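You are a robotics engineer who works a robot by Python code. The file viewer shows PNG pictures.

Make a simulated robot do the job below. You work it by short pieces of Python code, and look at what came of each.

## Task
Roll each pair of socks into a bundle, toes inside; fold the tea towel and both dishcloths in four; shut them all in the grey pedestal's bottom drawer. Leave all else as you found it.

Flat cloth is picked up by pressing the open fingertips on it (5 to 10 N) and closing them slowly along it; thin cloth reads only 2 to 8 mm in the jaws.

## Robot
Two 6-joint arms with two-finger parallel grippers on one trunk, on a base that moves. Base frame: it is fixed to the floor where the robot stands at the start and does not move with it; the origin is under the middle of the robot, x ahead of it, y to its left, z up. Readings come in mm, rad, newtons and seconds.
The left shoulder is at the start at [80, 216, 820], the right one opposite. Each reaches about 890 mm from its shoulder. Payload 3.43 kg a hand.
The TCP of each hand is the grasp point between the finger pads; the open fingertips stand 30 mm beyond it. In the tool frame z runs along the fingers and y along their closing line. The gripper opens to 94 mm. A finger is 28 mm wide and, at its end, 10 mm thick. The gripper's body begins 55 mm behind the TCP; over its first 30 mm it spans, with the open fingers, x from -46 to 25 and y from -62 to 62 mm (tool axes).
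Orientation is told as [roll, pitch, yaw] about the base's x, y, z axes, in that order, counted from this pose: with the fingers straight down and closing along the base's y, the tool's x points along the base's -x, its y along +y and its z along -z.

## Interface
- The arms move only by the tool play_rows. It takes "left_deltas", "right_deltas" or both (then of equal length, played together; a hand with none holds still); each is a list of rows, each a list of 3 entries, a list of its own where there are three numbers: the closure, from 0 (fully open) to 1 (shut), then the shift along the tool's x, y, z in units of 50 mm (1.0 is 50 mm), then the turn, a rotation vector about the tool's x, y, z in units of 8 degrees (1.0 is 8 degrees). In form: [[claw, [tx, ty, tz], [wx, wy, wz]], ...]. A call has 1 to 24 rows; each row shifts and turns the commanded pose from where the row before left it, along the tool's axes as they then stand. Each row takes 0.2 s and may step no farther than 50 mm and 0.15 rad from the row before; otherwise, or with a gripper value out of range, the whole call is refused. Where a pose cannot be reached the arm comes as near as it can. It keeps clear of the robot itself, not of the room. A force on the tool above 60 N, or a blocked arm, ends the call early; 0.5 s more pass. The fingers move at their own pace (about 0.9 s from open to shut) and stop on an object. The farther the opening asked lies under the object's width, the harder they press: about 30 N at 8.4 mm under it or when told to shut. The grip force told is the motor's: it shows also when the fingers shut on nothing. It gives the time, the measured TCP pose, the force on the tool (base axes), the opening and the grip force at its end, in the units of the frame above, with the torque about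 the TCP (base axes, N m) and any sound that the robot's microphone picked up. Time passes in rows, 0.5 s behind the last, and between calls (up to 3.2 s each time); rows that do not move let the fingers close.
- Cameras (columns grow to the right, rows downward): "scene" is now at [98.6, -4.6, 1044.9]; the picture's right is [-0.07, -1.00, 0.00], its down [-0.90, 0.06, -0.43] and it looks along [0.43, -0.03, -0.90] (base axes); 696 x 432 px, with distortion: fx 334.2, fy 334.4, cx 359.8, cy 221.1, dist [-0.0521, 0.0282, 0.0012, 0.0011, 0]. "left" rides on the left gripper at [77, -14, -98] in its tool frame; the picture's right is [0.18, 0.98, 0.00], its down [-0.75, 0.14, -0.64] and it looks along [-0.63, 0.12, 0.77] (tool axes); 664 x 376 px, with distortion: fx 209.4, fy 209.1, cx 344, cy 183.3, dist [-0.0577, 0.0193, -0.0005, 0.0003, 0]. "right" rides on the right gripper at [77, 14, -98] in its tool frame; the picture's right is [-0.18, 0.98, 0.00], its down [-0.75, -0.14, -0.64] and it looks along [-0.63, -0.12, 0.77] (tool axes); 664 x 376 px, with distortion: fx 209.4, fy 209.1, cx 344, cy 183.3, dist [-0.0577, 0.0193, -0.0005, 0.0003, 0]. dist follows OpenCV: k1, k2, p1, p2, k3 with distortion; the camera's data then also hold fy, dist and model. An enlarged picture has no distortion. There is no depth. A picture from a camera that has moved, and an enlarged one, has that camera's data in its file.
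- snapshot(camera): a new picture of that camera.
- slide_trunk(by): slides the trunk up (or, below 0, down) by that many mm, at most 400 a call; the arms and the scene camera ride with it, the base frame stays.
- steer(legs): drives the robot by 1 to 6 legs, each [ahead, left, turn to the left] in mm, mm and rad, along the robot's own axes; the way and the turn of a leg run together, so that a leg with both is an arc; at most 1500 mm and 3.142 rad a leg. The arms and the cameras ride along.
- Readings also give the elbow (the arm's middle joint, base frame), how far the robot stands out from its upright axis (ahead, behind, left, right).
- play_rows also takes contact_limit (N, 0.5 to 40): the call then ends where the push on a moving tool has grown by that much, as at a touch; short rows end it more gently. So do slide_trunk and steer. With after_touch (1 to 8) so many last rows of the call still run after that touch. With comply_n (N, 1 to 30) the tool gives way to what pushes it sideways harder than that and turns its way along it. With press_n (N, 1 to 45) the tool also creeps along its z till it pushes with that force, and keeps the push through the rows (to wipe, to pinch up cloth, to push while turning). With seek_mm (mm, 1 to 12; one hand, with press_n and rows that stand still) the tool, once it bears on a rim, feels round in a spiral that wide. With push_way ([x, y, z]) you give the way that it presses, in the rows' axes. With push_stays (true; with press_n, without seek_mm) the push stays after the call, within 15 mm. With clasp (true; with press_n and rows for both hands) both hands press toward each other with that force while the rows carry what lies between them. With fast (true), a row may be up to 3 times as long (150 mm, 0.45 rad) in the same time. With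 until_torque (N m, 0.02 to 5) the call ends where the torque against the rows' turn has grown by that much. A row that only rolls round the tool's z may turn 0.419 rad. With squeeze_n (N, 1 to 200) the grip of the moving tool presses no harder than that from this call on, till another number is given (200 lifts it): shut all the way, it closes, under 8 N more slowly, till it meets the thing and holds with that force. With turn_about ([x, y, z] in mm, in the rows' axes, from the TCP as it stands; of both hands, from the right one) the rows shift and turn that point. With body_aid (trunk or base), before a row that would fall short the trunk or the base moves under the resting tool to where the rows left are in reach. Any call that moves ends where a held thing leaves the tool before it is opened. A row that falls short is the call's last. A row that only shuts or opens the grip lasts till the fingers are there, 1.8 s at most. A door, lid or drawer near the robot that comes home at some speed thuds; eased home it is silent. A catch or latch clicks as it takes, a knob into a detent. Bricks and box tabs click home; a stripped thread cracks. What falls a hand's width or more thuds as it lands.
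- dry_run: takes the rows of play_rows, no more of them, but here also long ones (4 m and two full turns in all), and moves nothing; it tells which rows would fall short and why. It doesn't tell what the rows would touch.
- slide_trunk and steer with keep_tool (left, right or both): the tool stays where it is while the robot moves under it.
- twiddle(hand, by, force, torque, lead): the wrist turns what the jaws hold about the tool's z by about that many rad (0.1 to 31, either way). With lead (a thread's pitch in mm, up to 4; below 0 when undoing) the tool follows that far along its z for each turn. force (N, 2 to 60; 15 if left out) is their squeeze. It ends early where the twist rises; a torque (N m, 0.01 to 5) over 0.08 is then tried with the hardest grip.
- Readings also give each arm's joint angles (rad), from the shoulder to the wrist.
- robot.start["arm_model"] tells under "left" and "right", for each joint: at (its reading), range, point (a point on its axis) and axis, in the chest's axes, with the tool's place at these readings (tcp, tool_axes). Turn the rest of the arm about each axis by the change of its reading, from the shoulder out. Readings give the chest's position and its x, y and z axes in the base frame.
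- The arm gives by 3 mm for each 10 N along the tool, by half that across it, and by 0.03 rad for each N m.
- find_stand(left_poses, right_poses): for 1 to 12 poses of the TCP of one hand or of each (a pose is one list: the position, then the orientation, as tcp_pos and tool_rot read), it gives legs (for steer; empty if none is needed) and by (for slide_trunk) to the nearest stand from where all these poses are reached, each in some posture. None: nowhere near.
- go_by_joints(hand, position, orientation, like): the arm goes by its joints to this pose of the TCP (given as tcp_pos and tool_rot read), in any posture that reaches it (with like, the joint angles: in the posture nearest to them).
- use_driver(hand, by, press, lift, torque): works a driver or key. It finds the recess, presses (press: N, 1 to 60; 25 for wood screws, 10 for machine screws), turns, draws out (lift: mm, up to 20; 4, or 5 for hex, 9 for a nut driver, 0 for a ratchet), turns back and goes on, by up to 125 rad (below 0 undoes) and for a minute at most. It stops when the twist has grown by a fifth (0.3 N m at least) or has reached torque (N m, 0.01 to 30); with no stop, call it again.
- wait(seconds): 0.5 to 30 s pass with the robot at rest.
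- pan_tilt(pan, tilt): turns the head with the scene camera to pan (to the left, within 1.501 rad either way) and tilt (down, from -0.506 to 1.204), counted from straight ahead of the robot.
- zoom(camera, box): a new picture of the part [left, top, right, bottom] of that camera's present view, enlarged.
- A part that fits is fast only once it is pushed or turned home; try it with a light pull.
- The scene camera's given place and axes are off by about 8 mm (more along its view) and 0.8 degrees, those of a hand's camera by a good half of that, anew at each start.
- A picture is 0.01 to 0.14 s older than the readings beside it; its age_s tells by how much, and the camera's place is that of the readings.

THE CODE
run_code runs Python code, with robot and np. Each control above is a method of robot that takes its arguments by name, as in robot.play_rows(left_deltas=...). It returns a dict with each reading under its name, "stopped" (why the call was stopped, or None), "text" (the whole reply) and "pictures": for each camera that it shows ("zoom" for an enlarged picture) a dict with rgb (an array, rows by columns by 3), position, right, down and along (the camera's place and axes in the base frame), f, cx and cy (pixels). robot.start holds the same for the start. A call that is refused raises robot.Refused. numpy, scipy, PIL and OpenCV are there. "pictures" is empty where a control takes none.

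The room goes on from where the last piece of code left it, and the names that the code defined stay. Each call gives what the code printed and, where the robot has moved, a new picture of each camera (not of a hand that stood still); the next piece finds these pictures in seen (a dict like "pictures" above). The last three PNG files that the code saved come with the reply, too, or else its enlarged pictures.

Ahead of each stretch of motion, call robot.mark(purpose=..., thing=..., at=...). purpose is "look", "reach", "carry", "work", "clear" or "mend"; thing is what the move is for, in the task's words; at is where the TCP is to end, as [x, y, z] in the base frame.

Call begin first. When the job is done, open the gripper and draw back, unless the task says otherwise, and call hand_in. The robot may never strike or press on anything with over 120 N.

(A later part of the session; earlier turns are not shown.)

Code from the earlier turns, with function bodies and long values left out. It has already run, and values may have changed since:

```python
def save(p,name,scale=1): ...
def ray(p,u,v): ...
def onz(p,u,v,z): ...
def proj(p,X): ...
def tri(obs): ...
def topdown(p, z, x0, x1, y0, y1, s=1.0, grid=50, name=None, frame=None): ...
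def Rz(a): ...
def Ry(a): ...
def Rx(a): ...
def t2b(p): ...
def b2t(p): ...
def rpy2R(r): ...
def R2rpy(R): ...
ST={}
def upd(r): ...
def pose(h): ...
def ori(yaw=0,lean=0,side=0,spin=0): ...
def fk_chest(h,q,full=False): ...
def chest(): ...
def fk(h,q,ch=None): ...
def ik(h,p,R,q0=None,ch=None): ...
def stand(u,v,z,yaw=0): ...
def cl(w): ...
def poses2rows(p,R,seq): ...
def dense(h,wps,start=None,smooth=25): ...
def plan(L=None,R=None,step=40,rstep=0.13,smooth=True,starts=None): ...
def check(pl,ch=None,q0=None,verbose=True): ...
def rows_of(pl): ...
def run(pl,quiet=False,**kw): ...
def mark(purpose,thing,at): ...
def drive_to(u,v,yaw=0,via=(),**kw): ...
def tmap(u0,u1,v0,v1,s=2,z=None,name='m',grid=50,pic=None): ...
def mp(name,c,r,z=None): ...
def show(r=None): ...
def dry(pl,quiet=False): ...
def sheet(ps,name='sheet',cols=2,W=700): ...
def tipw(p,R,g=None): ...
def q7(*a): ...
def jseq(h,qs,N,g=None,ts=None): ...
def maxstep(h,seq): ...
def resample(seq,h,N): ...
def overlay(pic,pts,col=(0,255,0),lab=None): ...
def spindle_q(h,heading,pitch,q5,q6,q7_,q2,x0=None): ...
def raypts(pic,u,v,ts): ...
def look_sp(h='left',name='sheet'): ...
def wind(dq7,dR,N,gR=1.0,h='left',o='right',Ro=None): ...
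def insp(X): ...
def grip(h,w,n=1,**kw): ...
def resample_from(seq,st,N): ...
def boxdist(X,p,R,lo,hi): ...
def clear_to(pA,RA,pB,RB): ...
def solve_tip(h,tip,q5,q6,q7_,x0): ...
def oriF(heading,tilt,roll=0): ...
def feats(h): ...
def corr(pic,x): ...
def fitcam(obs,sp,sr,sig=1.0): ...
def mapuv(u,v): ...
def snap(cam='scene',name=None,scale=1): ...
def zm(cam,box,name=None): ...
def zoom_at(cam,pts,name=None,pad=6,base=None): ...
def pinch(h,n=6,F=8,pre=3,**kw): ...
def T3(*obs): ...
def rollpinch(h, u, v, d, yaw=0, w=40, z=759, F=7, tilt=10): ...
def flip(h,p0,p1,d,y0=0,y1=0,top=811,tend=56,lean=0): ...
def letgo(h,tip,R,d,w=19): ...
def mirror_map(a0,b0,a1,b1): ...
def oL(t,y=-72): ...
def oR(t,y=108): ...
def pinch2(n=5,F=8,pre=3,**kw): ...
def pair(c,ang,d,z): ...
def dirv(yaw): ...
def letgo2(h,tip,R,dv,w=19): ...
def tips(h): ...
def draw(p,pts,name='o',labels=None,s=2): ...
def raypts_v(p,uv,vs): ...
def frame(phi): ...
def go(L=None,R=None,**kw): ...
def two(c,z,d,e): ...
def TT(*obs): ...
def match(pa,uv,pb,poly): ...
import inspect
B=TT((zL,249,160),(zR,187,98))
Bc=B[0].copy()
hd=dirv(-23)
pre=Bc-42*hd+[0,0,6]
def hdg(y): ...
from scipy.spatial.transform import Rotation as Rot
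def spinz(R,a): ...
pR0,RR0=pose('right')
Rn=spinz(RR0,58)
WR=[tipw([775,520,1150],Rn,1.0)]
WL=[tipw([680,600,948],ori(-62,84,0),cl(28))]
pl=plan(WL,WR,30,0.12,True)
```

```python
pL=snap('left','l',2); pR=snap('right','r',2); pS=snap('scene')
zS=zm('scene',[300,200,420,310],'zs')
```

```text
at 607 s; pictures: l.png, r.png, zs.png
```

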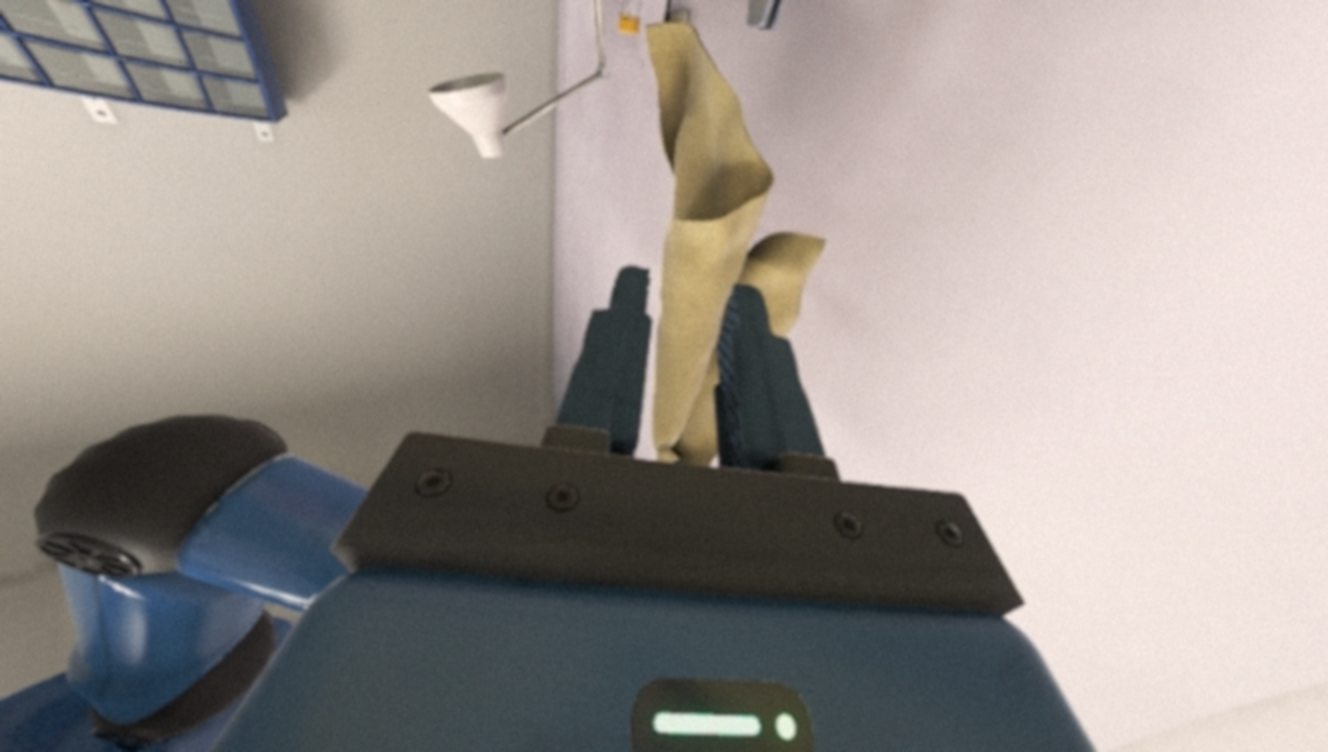

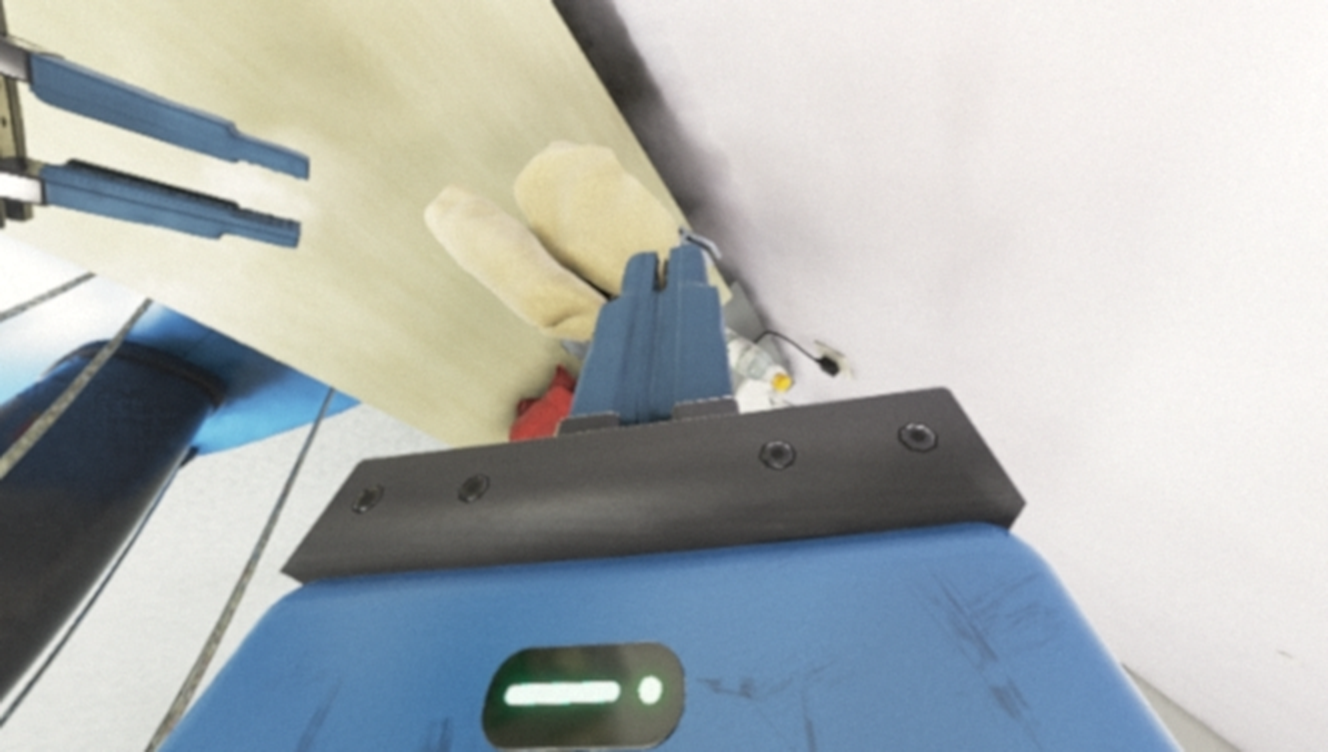

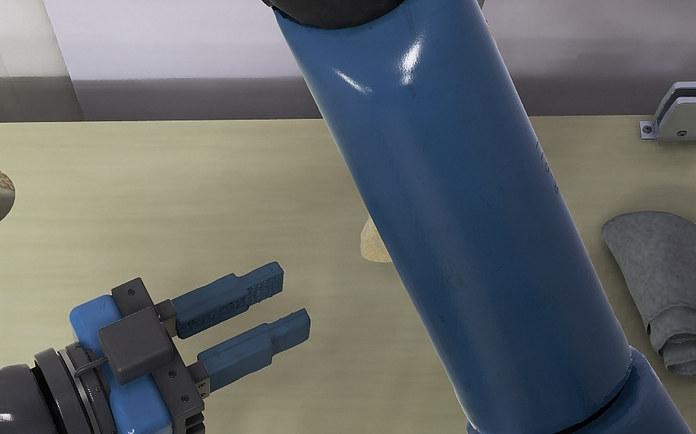

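```python
zL=zm('left',[310,60,430,170],'zl'); zL2=zm('left',[300,0,430,240],'zl2'); zR=zm('right',[200,60,380,180],'zr')
```

```text
at 607 s; pictures: zl.png, zl2.png, zr.png
```

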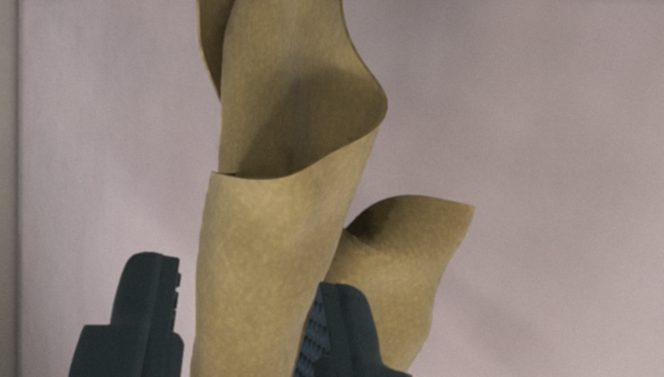

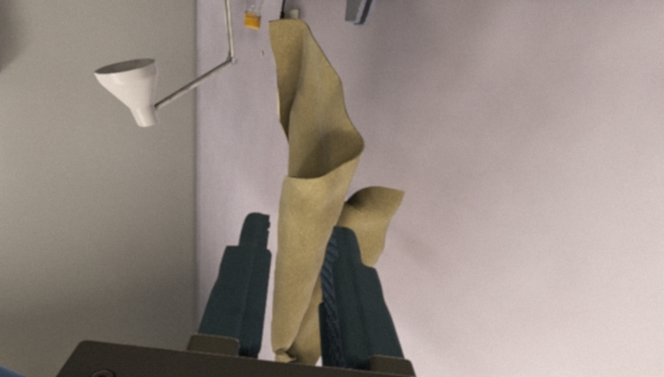

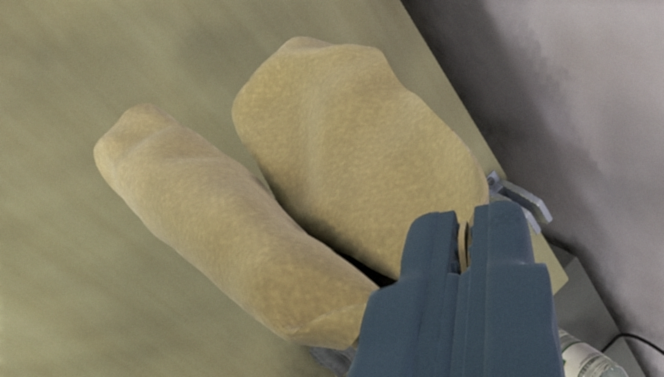

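```python
vs=list(range(440,600,15))
pts=[];lab=[]
for nm,uv in [('B',(212,171)),('D',(473,205)),('m',(385,105)),('k',(290,177))]:
    P=raypts_v(zL,uv,vs); print(nm,np.round(P).astype(int).tolist())
    pts+=list(P); lab+=[f'{nm}{v}' for v in vs]
draw(zR,pts,'o',lab)
zS=zm('scene',[340,230,390,280],'zs')
```

```text
B [[759, 440, 964], [750, 455, 960], [742, 470, 955], [734, 485, 951], [725, 500, 947], [717, 515, 942], [708, 530, 938], [700, 545, 934], [691, 560, 930], [683, 575, 925], [674, 590, 921]]
D [[927, 440, 976], [910, 455, 971], [892, 470, 966], [874, 485, 961], [856, 500, 956], [838, 515, 951], [821, 530, 946], [803, 545, 941], [785, 560, 936], [767, 575, 931], [749, 590, 926]]
m [[844, 440, 930], [831, 455, 928], [818, 470, 925], [805, 485, 923], [792, 500, 921], [779, 515, 918], [765, 530, 916], [752, 545, 913], [739, 560, 911], [726, 575, 908], [713, 590, 906]]
k [[800, 440, 965], [789, 455, 961], [779, 470, 956], [768, 485, 952], [757, 500, 948], [746, 515, 943], [736, 530, 939], [725, 545, 935], [714, 560, 930], [703, 575, 926], [693, 590, 921]]
at 607 s; pictures: o.png, zs.png
```

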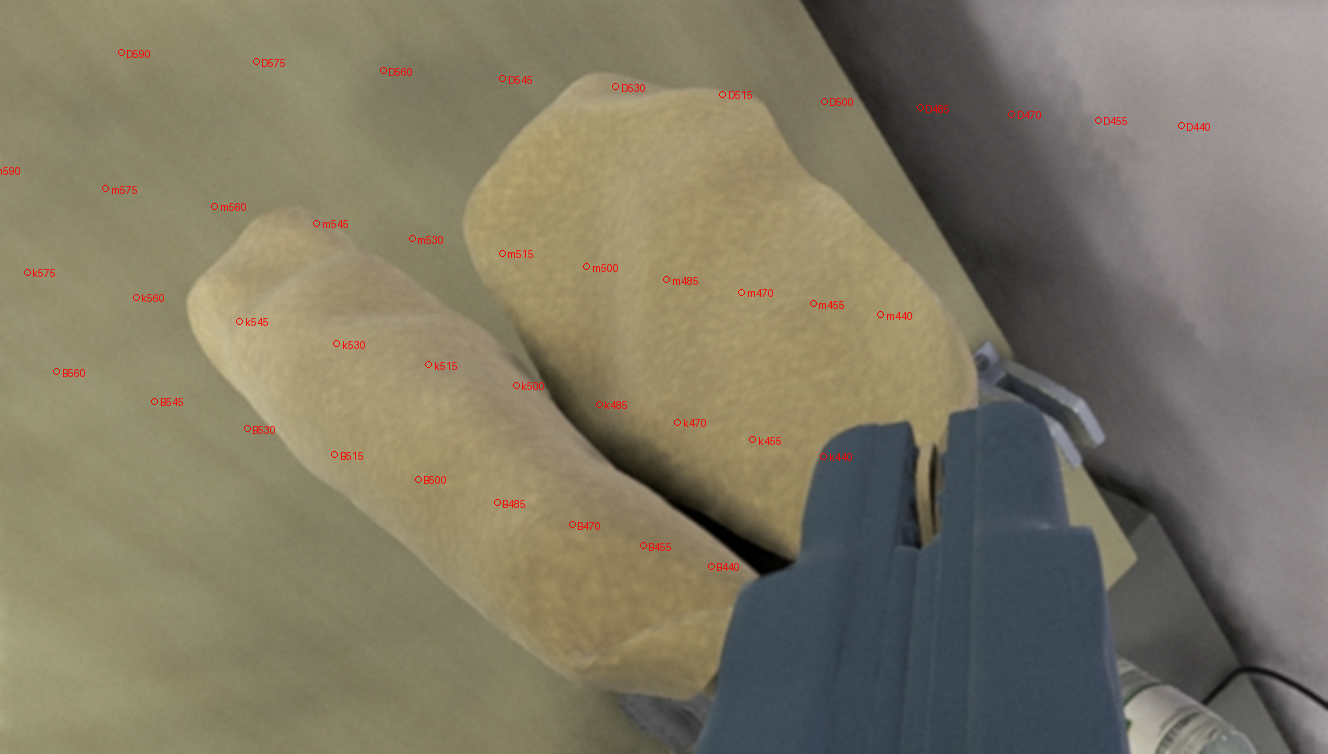

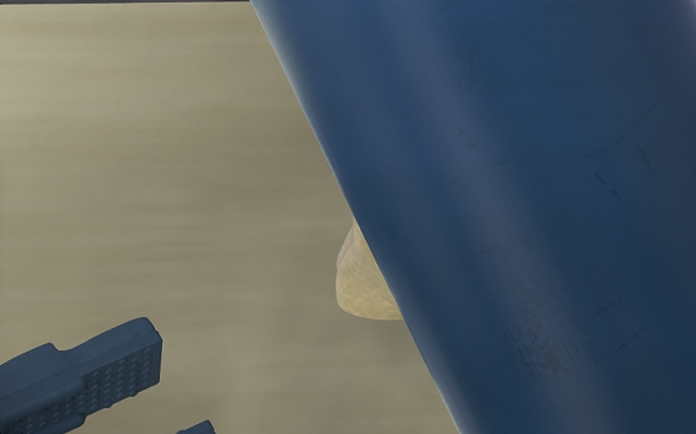

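```python
def rotv(a): return Rot.from_rotvec([0,0,np.radians(a)]).as_matrix()
pR0,RR0=pose('right'); t0=tips('right'); Dc=np.array([818,532,945.])-t0; print(Dc)
for ang,tp in [(115,[830,620,1125]),(115,[815,650,1120]),(115,[850,600,1130]),(105,[820,620,1120]),(125,[850,620,1120])]:
    tp=np.array(tp,float)
    WR=[tipw(t0+(tp-t0)*min(1,f*1.5),rotv(ang*f)@RR0,1.0) for f in (0.25,0.5,0.75,1)]
    pl=plan(None,WR,30,0.12,True); print(ang,tp,'D',(tp+rotv(ang)@Dc).round()); check(pl)
    Dn=tp+rotv(ang)@Dc; y=ang-180
    WL=[tipw(Dn+16*hdg(y)+[0,0,10],ori(y,84,0),cl(28))]
    check(plan(WL,None,30,0.12,True))
```

```text
[  42.471   12.387 -204.287]
115 [ 830.  620. 1125.] D [801. 653. 921.]
right 17 rows; max err 0.0 at 16 min [-0.58  0.3   1.39 -0.41 -1.89  0.46] max [-0.29  0.64  2.03  0.59 -1.69  2.19] end [-0.29  0.64  1.39  0.59 -1.86  0.46]
left 5 rows; max err 0.0 at 4 min [ 0.17 -0.11  0.76  1.58 -1.32 -2.09] max [ 0.21  0.29  1.31  1.6  -1.24 -1.93] end [ 0.21  0.29  0.76  1.6  -1.32 -2.09]
115 [ 815.  650. 1120.] D [786. 683. 916.]
right 17 rows; max err 0.0 at 16 min [-0.59  0.3   1.41 -0.42 -1.89  0.51] max [-0.36  0.62  2.03  0.58 -1.67  2.19] end [-0.36  0.62  1.41  0.58 -1.83  0.51]
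left 5 rows; max err 0.0 at 4 min [ 0.19 -0.11  0.76  1.56 -1.39 -2.1 ] max [ 0.3   0.27  1.31  1.58 -1.26 -1.93] end [ 0.3   0.27  0.76  1.56 -1.39 -2.1 ]
115 [ 850.  600. 1130.] D [821. 633. 926.]
right 17 rows; max err 0.0 at 16 min [-0.57  0.31  1.33 -0.41 -1.88  0.41] max [-0.25  0.68  2.03  0.6  -1.69  2.18] end [-0.25  0.68  1.33  0.6  -1.87  0.41]
left 6 rows; max err 0.0 at 5 min [ 0.15 -0.12  0.69  1.59 -1.27 -2.1 ] max [ 0.16  0.34  1.32  1.63 -1.22 -1.92] end [ 0.16  0.34  0.69  1.63 -1.27 -2.1 ]
105 [ 820.  620. 1120.] D [797. 658. 916.]
right 16 rows; max err 0.0 at 15 min [-0.58  0.3   1.54 -0.42 -1.89  0.64] max [-0.31  0.55  2.03  0.55 -1.68  2.19] end [-0.31  0.55  1.54  0.55 -1.81  0.64]
left 5 rows; max err 0.5 at 4 min [ 0.18 -0.09  0.22  1.52 -1.47 -2.34] max [ 0.24  0.58  1.29  1.57 -1.28 -1.93] end [ 0.24  0.58  0.22  1.52 -1.47 -2.34]
125 [ 850.  620. 1120.] D [815. 648. 916.]
right 19 rows; max err 0.0 at 18 min [-0.58  0.31  1.15 -0.41 -1.88  0.24] max [-0.28  0.76  2.03  0.6  -1.67  2.19] end [-0.28  0.76  1.15  0.6  -1.86  0.24]
left 5 rows; max err 0.0 at 4 min [ 0.15 -0.12  0.85  1.61 -1.19 -2.09] max [ 0.16  0.21  1.32  1.71 -1.12 -1.94] end [ 0.16  0.21  0.85  1.71 -1.12 -2.09]
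at 607 s; pictures: none, as the robot has not moved
```

```python
ang=115; tp=np.array([812,622,1130.])
fs=(0.25,0.5,0.75,1)
WR=[tipw(t0+(tp-t0)*min(1,f*1.35),rotv(ang*f)@RR0,1.0) for f in fs]
Dn=tp+rotv(ang)@Dc; print(Dn)
WL=[tipw([675,645,946],ori(-62,84,0),cl(28)),tipw([690,700,940],ori(-62,84,0),cl(28)),tipw([722,730,934],ori(-63,84,0),cl(28)),tipw(Dn-75*hdg(-64)+[0,0,6],ori(-64,84,0),cl(28))]
pl=plan(WL,WR,22,0.11,True); print(dry(pl,True)); check(pl)
mark('reach','beige dishcloth, second corner',list(Dn-75*hdg(-64)))
r=go(WL,WR,step=22,rstep=0.11)
```

```text
[782.824 655.257 925.713]
every row is in reach
left 19 rows; max err 0.0 at 12 min [ 0.19 -0.19  0.94  1.46 -1.57 -2.04] max [ 0.52  0.17  1.39  1.58 -1.25 -1.92] end [ 0.47  0.17  0.94  1.47 -1.53 -2.04]
right 19 rows; max err 0.0 at 18 min [-0.58  0.29  1.48 -0.42 -1.9   0.5 ] max [-0.31  0.6   2.05  0.6  -1.73  2.2 ] end [-0.31  0.6   1.48  0.6  -1.9   0.5 ]
left p [737.1 749.  935.1] z [ 0.44 -0.89 -0.1 ] y [ 0.9   0.44 -0.  ] F [-4.5  1.9  1.1] w 27.0 g 0.0 q [ 0.47  0.16  0.94  1.48 -1.53 -2.03]
right p [ 813.8  605.8 1156.2] z [-0.06  0.54 -0.84] y [-0.03  0.84  0.54] F [ 0.3 -0.6 -1.5] w 2.7 g 30.3 q [-0.31  0.6   1.48  0.6  -1.9   0.5 ]
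t 611.5 chest [ 241.  556. 1484.] hd -0.011
at 612 s; pictures: scene, right, left
```

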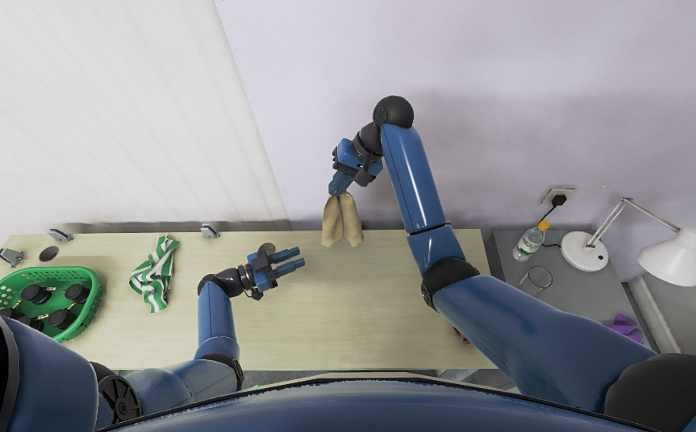

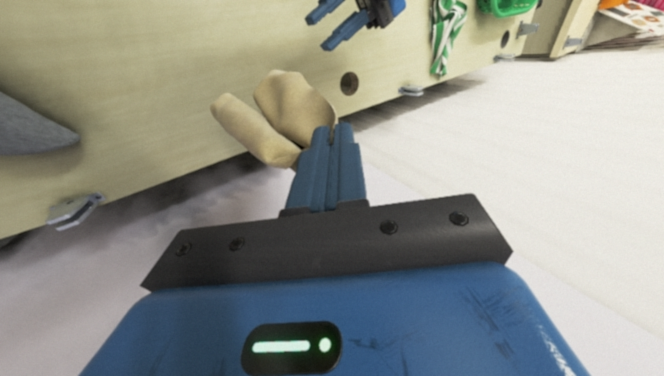

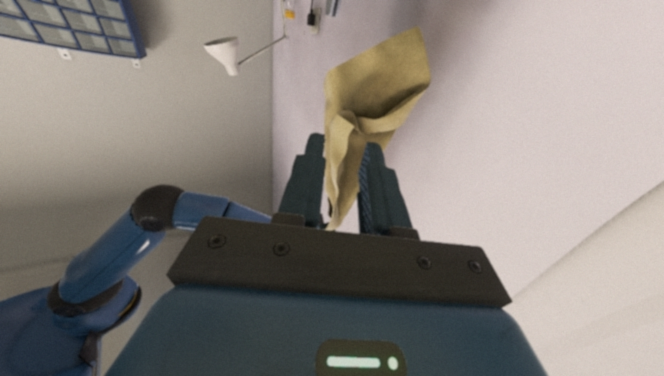

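```python
pL=snap('left'); pR=snap('right'); pS=snap('scene')
zL=zm('left',[270,40,420,190],'zl'); zR=zm('right',[200,40,400,190],'zr')
zS=zoom_at('scene',[Dn+[-80,-80,0],Dn+[80,80,0]],'zs',pad=10,base=pS)
```

```text
at 614 s; pictures: zl.png, zr.png, zs.png
```

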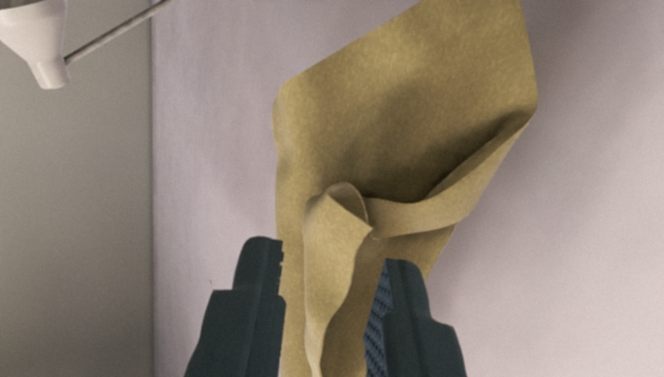

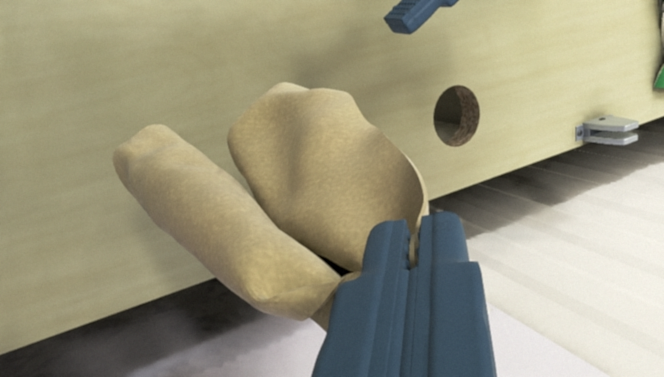

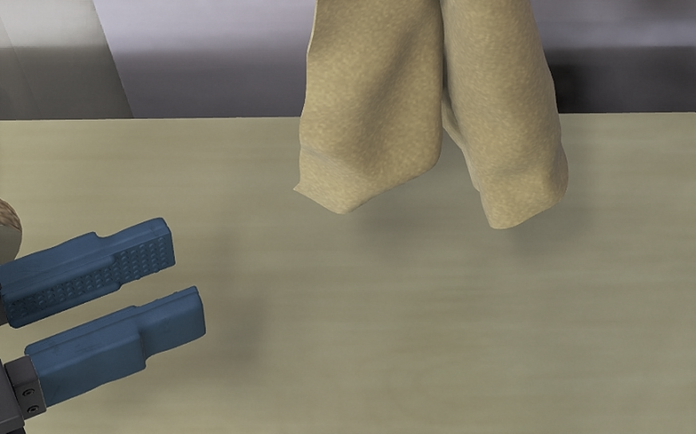

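```python
Dp=TT((zL,372,229),(zS,293,188)); print(Dp)
polyS=[(293,188),(320,205),(340,214),(385,190),(436,162)]
for q in [(365,205),(352,186),(338,184),(325,192)]:
    m=match(zL,q,zS,polyS); print('low',q,m[0].round(0),round(m[1],1),m[2].round(0))
polyS2=[(293,188),(300,178),(299,150),(303,110),(307,50),(315,0)]
for q in [(360,247),(352,272),(345,298),(328,325),(321,360)]:
    m=match(zL,q,zS,polyS2); print('side',q,m[0].round(0),round(m[1],1),m[2].round(0))
z3=zm('left',[325,100,385,165],'zl2')
```

```text
(array([792.029, 677.136, 932.287]), 0.4)
low (365, 205) [791. 671. 925.] 0.1 [308. 197.]
low (352, 186) [788. 664. 921.] 0.1 [325. 207.]
low (338, 184) [785. 658. 922.] 0.0 [337. 212.]
low (325, 192) [784. 651. 927.] 0.0 [351. 208.]
side (360, 247) [792. 673. 942.] 0.0 [300. 176.]
side (352, 272) [792. 671. 954.] 0.0 [299. 163.]
side (345, 298) [792. 670. 966.] 0.1 [299. 147.]
side (328, 325) [788. 668. 981.] 0.0 [300. 137.]
side (321, 360) [ 791.  664. 1003.] 0.0 [304. 102.]
at 614 s; pictures: zl2.png
```

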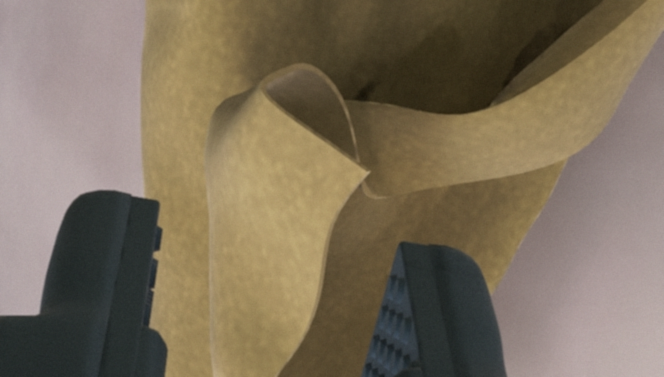

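```python
Rg=ori(-79,66,0); zg=Rg[:,2]; tg=np.array([790,660,934.])
WL=[tipw(tg-48*zg+[-3,0,-6],ori(-75,70,0),cl(28)),tipw(tg-24*zg,Rg,cl(28)),tipw(tg,Rg,cl(28))]
pl=plan(WL,None,14,0.1,True); print(dry(pl,True)); check(pl)
mark('reach','beige dishcloth, second corner',list(tg))
r=go(WL,None,step=14,rstep=0.1)
zL=zm('left',[290,90,400,200],'zl'); zS=zoom_at('scene',[tg+[-50,-60,0],tg+[50,60,0]],'zs',pad=6)
```

```text
every row is in reach
left 7 rows; max err 0.0 at 0 min [ 0.24  0.18  0.99  1.15 -1.56 -1.97] max [ 0.44  0.3   1.07  1.4  -1.5  -1.82] end [ 0.24  0.3   1.01  1.16 -1.5  -1.83]
left p [784.5 687.  945.8] z [ 0.17 -0.9  -0.4 ] y [ 0.98  0.19 -0.  ] F [-1.8  1.9  1.4] w 27.0 g 0.0 q [ 0.24  0.29  1.02  1.16 -1.5  -1.82]
right p [ 814.1  605.9 1155.9] z [-0.06  0.54 -0.84] y [-0.03  0.84  0.54] F [-0.2 -0.4 -2.1] w 2.7 g 29.5 q [-0.31  0.6   1.48  0.6  -1.9   0.5 ]
t 615.4 chest [ 241.  555. 1484.] hd -0.011
at 615 s; pictures: scene, left, zl.png, zs.png
```

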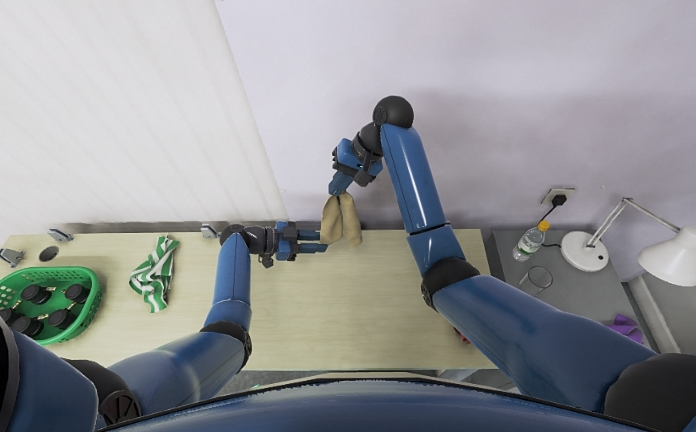

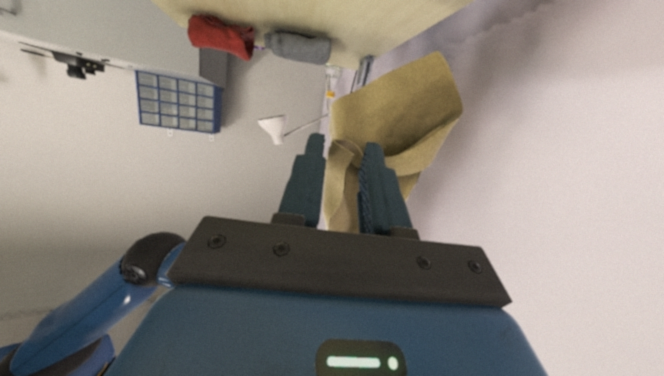

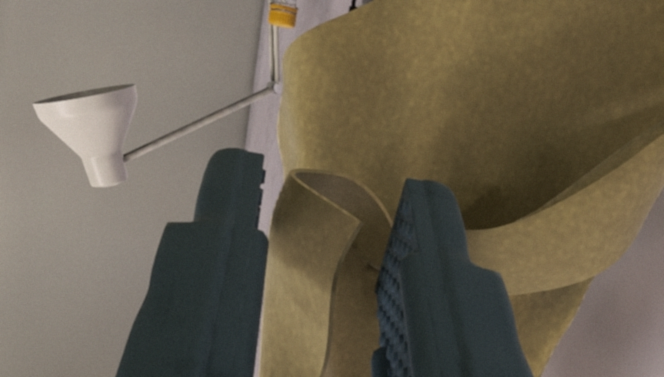

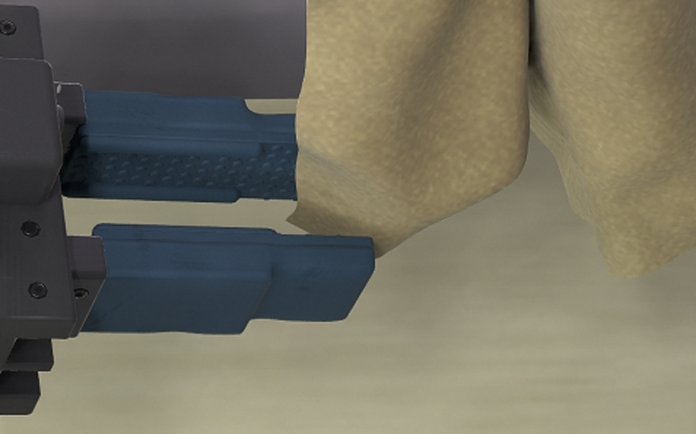

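```python
grip('left',0,n=1)
def slerpR(Ra,Rb,f): return Rot.from_rotvec(Rot.from_matrix(Rb@Ra.T).as_rotvec()*f).as_matrix()@Ra
RL0=pose('left')[1]; RR0=pose('right')[1]
RL1=ori(-90,5,14); RR1=ori(90,5,-14)
WL=[];WR=[]
for f,c,a,d in [(0.33,(765,612,1045),35,208),(0.66,(710,582,1048),68,216),(1,(645,556,1035),95,220)]:
    e=np.array([0,np.sin(np.radians(a)),-np.cos(np.radians(a))]); c=np.array(c,float)
    WL.append(tipw(c+e*d/2,slerpR(RL0,RL1,f),1.0)); WR.append(tipw(c-e*d/2,slerpR(RR0,RR1,f),1.0))
pl=plan(WL,WR,24,0.11,True); t=dry(pl,True); print(t); check(pl)
if 'short' not in t and ST['left_grip_width']>1.0:
    mark('work','beige dishcloth, spread by two corners',list(WL[-1][0]))
    r=go(WL,WR,step=24,rstep=0.11)
```

```text
left w 1.9 g 30.0
right hand would fall short: row 3, 4, 5, 6, 7, 8, 9, 10, 11 (row 3: joint 5 at its end (1 is at the shoulder); short by 9.0 mm and 0.052 rad; another posture of the arm reaches the last pose; with body_aid the robot looks for a place from which the rows are in reach)
left 16 rows; max err 0.0 at 0 min [-0.3  -0.11  1.12  0.01 -1.92 -1.77] max [ 0.23  0.26  2.29  1.09 -1.51 -1.27] end [-0.3  -0.11  2.29  0.01 -1.92 -1.27]
right 16 rows; max err 32.8 at 7 min [-0.32 -0.12  1.53  0.01 -2.01 -1.27] max [-0.26  0.58  2.24  0.57 -1.86  0.41] end [-0.32 -0.12  2.24  0.01 -1.86 -1.27]
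at 616 s; pictures: scene, left
```

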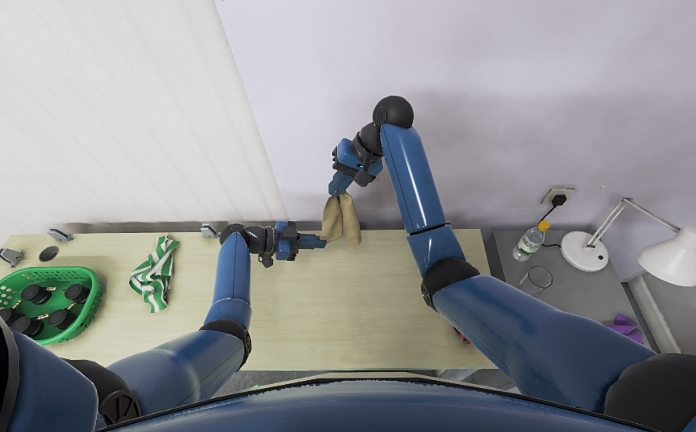

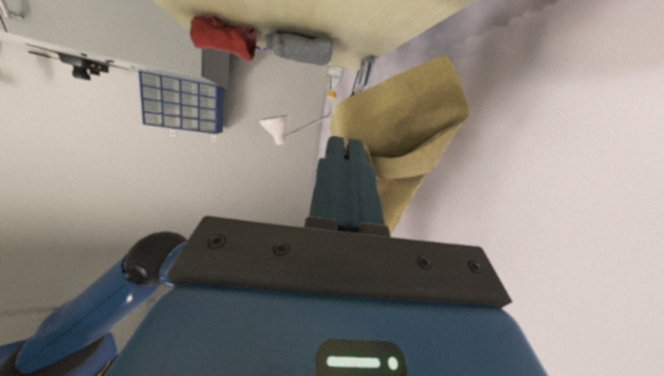

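```python
def tiltu(a): return Rot.from_rotvec([0,-np.radians(a),0]).as_matrix()  # tips the tool toward +u
print(tiltu(20)@np.array([0,0,-1.]))
WL=[];WR=[]
for f,c,a,d,ex in [(0.33,(770,612,1045),35,208,18),(0.66,(715,582,1048),68,216,18),(1,(650,556,1035),95,220,4)]:
    e=np.array([0,np.sin(np.radians(a)),-np.cos(np.radians(a))]); c=np.array(c,float)
    WL.append(tipw(c+e*d/2,tiltu(4*f)@slerpR(RL0,RL1,f),1.0)); WR.append(tipw(c-e*d/2,tiltu(ex)@slerpR(RR0,RR1,f),1.0))
pl=plan(WL,WR,24,0.11,True); t=dry(pl,True); print(t); check(pl)
if 'short' not in t and ST['left_grip_width']>1.0:
    mark('work','beige dishcloth, spread by two corners',list(WL[-1][0]))
    r=go(WL,WR,step=24,rstep=0.11)
```

```text
[ 0.342  0.    -0.94 ]
every row is in reach
left 17 rows; max err 0.0 at 0 min [-0.31 -0.14  1.09 -0.01 -1.84 -1.79] max [ 0.23  0.27  2.31  1.11 -1.51 -1.27] end [-0.31 -0.14  2.31 -0.01 -1.84 -1.27]
right 17 rows; max err 0.0 at 11 min [-0.33 -0.16  1.56 -0.02 -1.96 -1.27] max [-0.31  0.57  2.26  0.55 -1.77  0.42] end [-0.33 -0.16  2.26 -0.02 -1.77 -1.27]
left p [ 640.9  664.1 1072.8] z [ 0.31 -0.09 -0.95] y [0.95 0.   0.31] F [ -0.7 -10.7  -1.9] w 1.9 g 30.2 q [-0.33 -0.14  2.31 -0.02 -1.84 -1.25]
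right p [ 641.7  446.  1054.4] z [ 0.31  0.1  -0.94] y [-0.95 -0.01 -0.31] F [ 0.1 11.6  4.3] w 2.7 g 30.1 q [-0.33 -0.16  2.26 -0.   -1.77 -1.27]
t 622.4 chest [ 242.  556. 1484.] hd -0.011
at 622 s; pictures: scene, right, left
```

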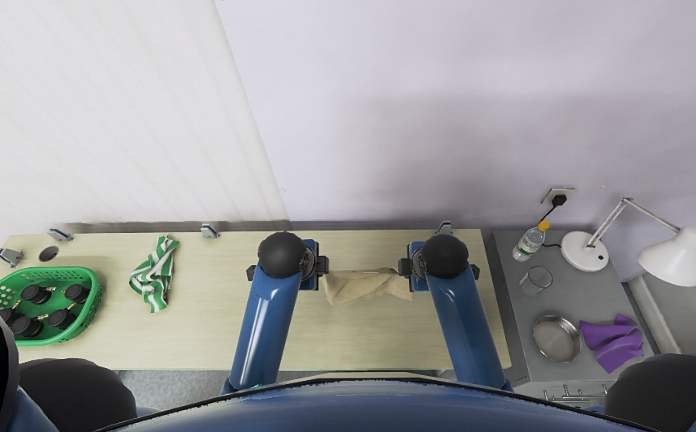

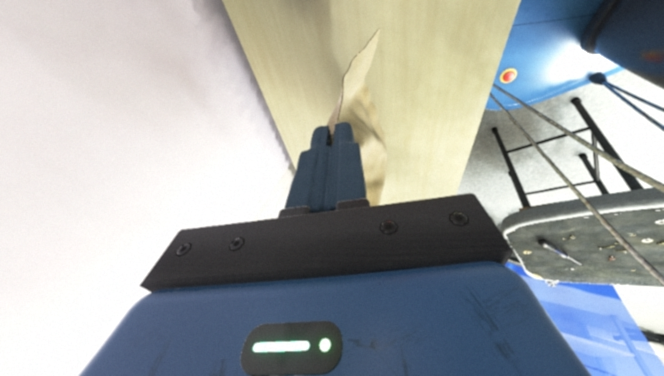

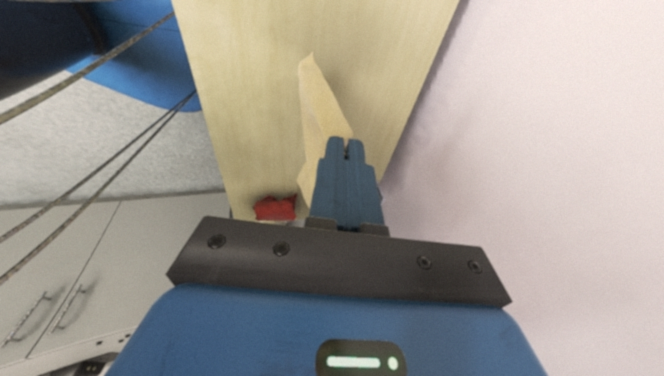

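```python
print(tips('left'),tips('right'),np.linalg.norm(tips('left')-tips('right')))
zS=zm('scene',[300,240,440,330],'zs'); zL=zm('left',[260,30,420,220],'zl'); zR=zm('right',[280,10,440,210],'zr')
```

```text
[ 650.291  661.455 1044.414] [ 651.072  448.985 1026.05 ] 213.2632828127544
at 626 s; pictures: zs.png, zl.png, zr.png
```

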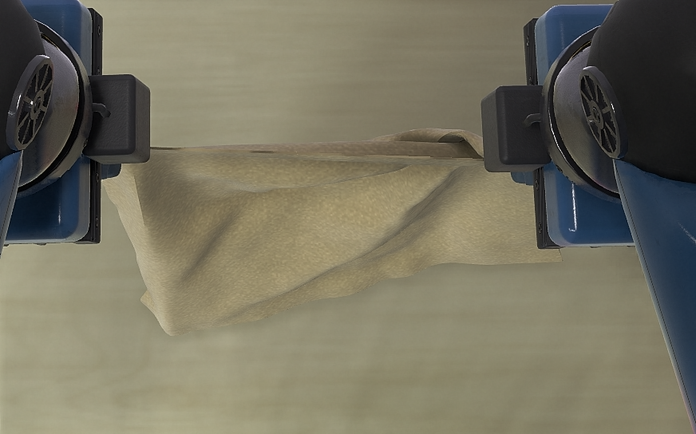

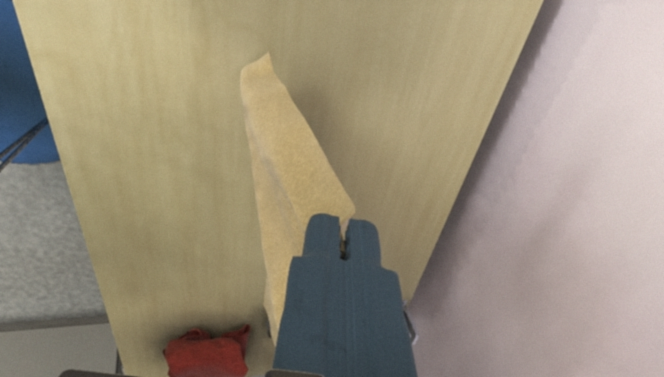

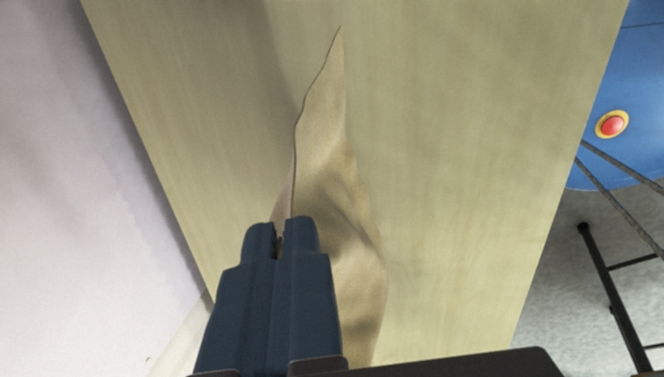

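```python
print('B',TT((zS,560,262),(zR,340,27)))
print('A',TT((zS,140,298),(zL,268,53)), TT((zS,170,335),(zL,241,70)))
```

```text
B (array([672.068, 414.808, 833.494]), 0.1)
A (array([664.677, 661.308, 811.092]), 1.1) (array([646.821, 643.967, 797.379]), 1.3)
at 626 s; pictures: none, as the robot has not moved
```

```python
a=zm('right',[300,90,370,170],'zr'); b=zm('scene',[365,255,415,290],'zs'); c=zm('left',[310,110,380,180],'zl')
```

```text
at 626 s; pictures: zr.png, zs.png, zl.png
```

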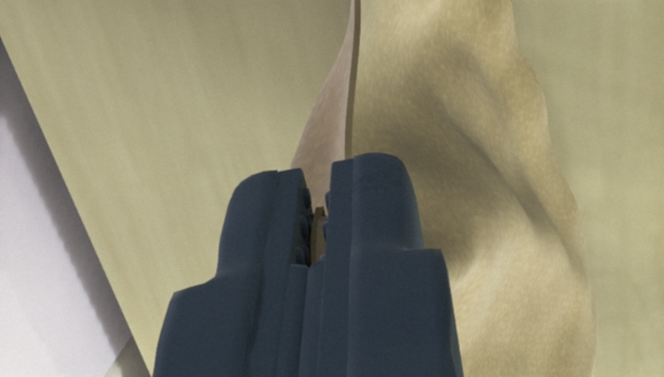

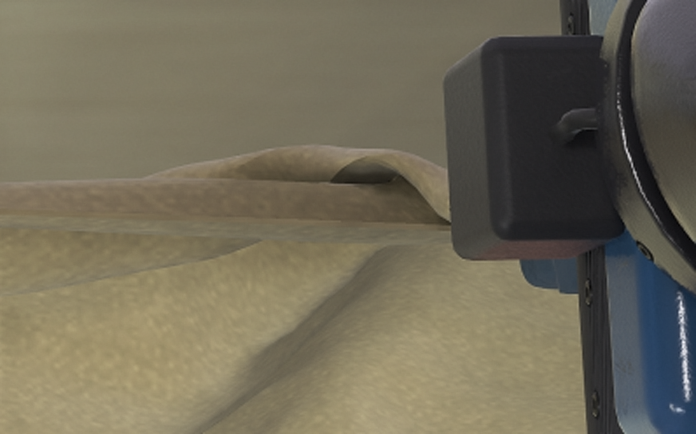

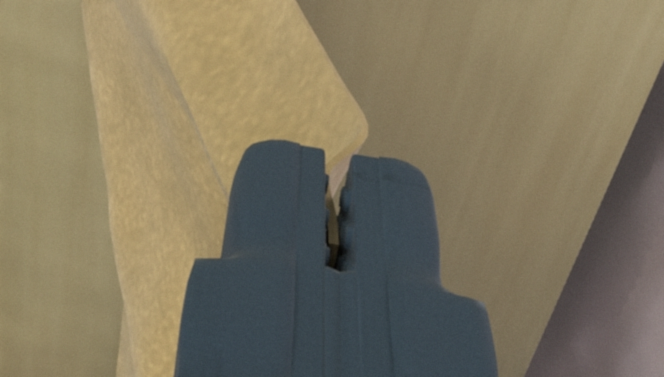

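```python
lL,lR=236,200; ue=805
WL=[];WR=[]
for a,b,t in [(0.3,1.16,24),(-0.03,1.08,28),(0.03,0.97,28),(0.27,0.82,32),(0.56,0.60,38),(0.82,0.38,44),(0.98,0.22,48)]:
    pl_=np.array([ue-lL*a,657,750+lL*b]); pr_=np.array([ue-lR*a,453,750+lR*b])
    WL.append(tipw(pl_,ori(-90,3,t),1.0)); WR.append(tipw(pr_,ori(90,6,-t),1.0))
    print(pl_.round(),pr_.round(),np.linalg.norm(pl_-pr_).round())
pl=plan(WL,WR,26,0.11,True); t=dry(pl,True); print(t); check(pl)
```

```text
[ 734.  657. 1024.] [745. 453. 982.] 209.0
[ 812.  657. 1005.] [811. 453. 966.] 208.0
[798. 657. 979.] [799. 453. 944.] 207.0
[741. 657. 944.] [751. 453. 914.] 206.0
[673. 657. 892.] [693. 453. 870.] 206.0
[611. 657. 840.] [641. 453. 826.] 207.0
[574. 657. 802.] [609. 453. 794.] 207.0
every row is in reach
left 20 rows; max err 0.0 at 18 min [-0.92 -0.48  1.54 -1.01 -1.79 -1.33] max [-0.26  0.1   2.25 -0.04 -0.69  0.01] end [-0.92 -0.48  1.54 -1.01 -0.72  0.01]
right 20 rows; max err 0.0 at 19 min [-0.67 -0.42  1.48 -0.95 -1.7  -1.36] max [-0.24  0.08  2.18 -0.   -0.47 -0.22] end [-0.67 -0.42  1.48 -0.95 -0.47 -0.22]
at 626 s; pictures: scene
```

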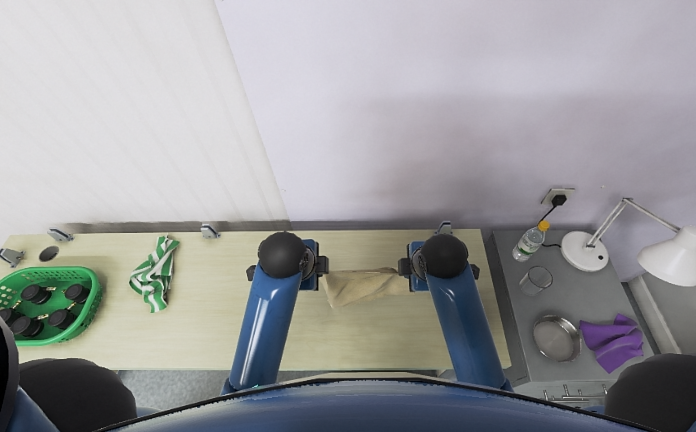

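```python
WL=[];WR=[]
for a,b,t in [(0.3,1.16,24),(-0.03,1.08,28),(0.03,0.97,28),(0.27,0.82,30),(0.56,0.60,33),(0.82,0.38,36),(0.97,0.24,38)]:
    pl_=np.array([ue-lL*a,657,750+lL*b]); pr_=np.array([ue-lR*a,453,750+lR*b])
    WL.append(tipw(pl_,ori(-90,3,t),1.0)); WR.append(tipw(pr_,ori(90,6,-t),1.0))
mark('work','beige dishcloth, lay flat',list(WL[-1][0]))
r=go(WL,WR,step=26,rstep=0.11)
pS=snap('scene'); zS=zoom_at('scene',[[540,390,750],[860,720,750],[540,720,750],[860,390,750]],'zs',pad=4,base=pS)
```

```text
left p [558.5 659.3 832.6] z [ 0.62 -0.05 -0.78] y [ 0.79 -0.    0.62] F [ 0.6 -6.9  0.3] w 1.9 g 30.2 q [-0.73 -0.48  1.67 -0.6  -0.73 -0.49]
right p [591.5 447.8 822.2] z [ 0.61  0.1  -0.78] y [-0.79 -0.   -0.62] F [-0.5  5.5  1.3] w 2.7 g 30.1 q [-0.55 -0.41  1.6  -0.42 -0.6  -0.79]
t 630.7 chest [ 241.  556. 1484.] hd -0.011
at 631 s; pictures: scene, right, left, zs.png
```

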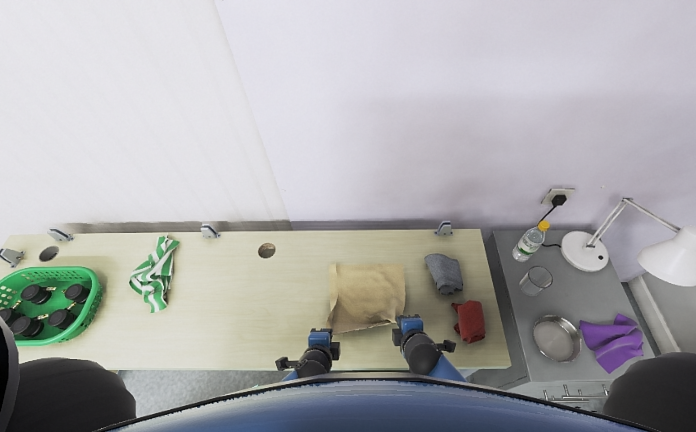

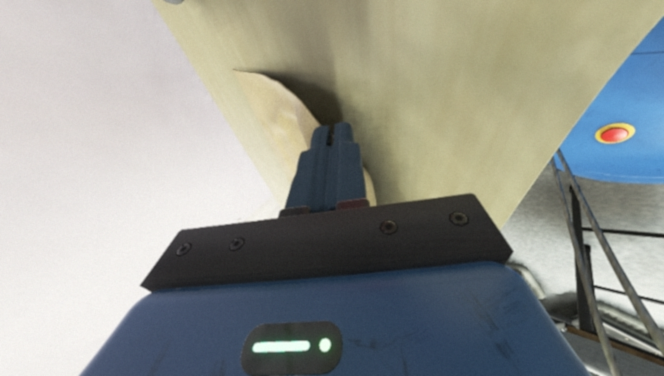

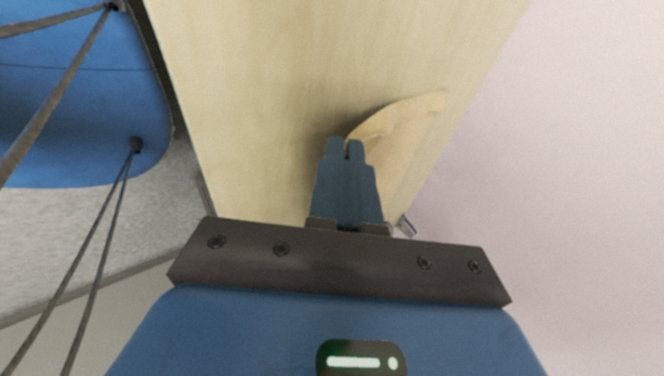

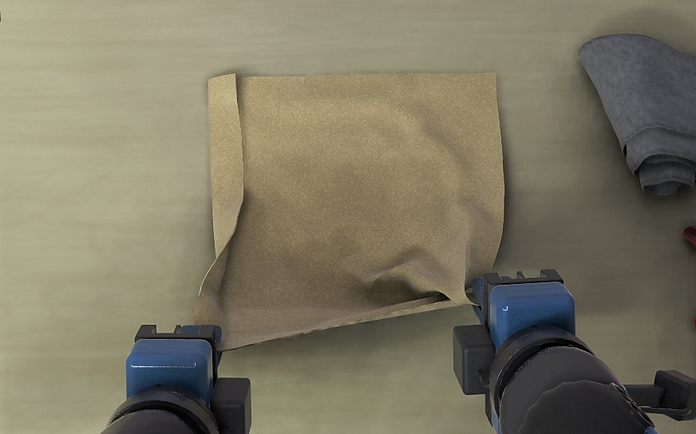

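```python
zL=zm('left',[335,70,465,170],'zl'); zS2=zoom_at('scene',[[600,600,750],[830,700,750],[600,700,750],[830,600,750]],'zs2',pad=4,base=pS)
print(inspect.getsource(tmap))
tmap(520,860,380,720,2,pic=zS,name='m')
```

```text
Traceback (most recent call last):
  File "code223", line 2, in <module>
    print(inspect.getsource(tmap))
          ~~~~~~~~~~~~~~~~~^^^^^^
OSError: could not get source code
at 631 s; pictures: zl.png, zs2.png
```

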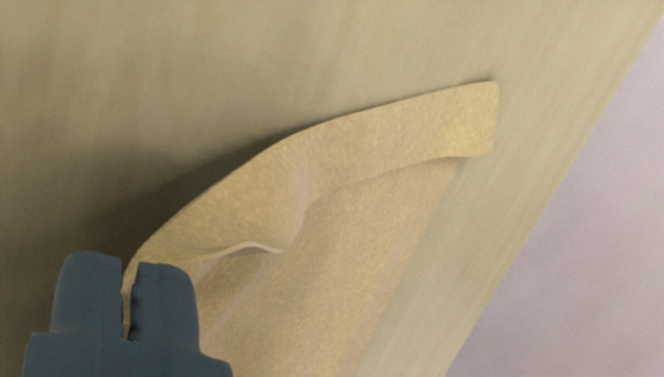

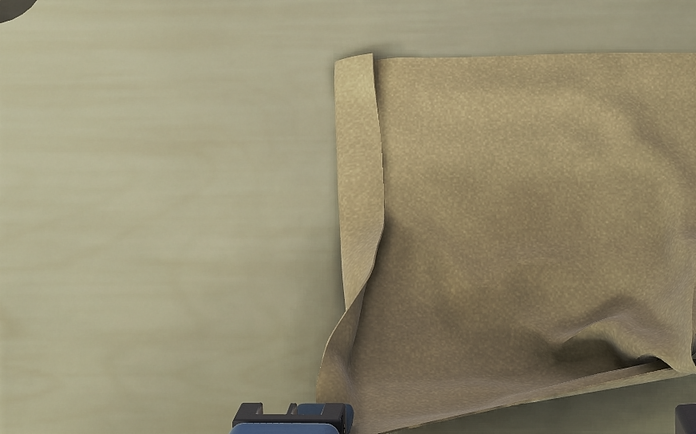

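```python
print('A',TT((zS2,372,53),(zL,492,152)),'fold',TT((zS2,335,60),(zL,498,84)))
polyS=[(372,53),(378,110),(383,170),(384,225),(374,270),(350,305),(328,340),(318,380)]
for q in [(440,158),(390,173),(340,187),(305,212),(283,251),(245,244),(200,260)]:
    m=match(zL,q,zS2,polyS); print(q,m[0].round(0),round(m[1],1))
polyF=[(335,60),(337,150),(340,230),(345,305)]
for q in [(440,91),(380,107),(320,124),(270,148),(220,182)]:
    m=match(zL,q,zS2,polyF); print('fold',q,m[0].round(0),round(m[1],1))
print('B',b2t(onz(zS,497,71,752)))
tmap(520,860,380,720,2,pic=zS,name='m')
```

```text
A (array([806.814, 642.499, 762.44 ]), 0.7) fold (array([807.944, 665.123, 751.366]), 1.2)
(440, 158) [779. 640. 756.] 0.0
(390, 173) [750. 637. 755.] 0.1
(340, 187) [724. 635. 753.] 0.2
(305, 212) [696. 635. 762.] 0.1
(283, 251) [652. 645. 789.] 0.0
(245, 244) [621. 659. 799.] 0.0
(200, 260) [603. 662. 803.] 0.3
fold (440, 91) [768. 664. 751.] 0.0
fold (380, 107) [732. 662. 751.] 0.0
fold (320, 124) [702. 659. 752.] 0.3
fold (270, 148) [675. 656. 756.] 0.1
fold (220, 182) [654. 652. 761.] 2.4
B [809.43  425.992 752.   ]
at 631 s; pictures: m.png
```

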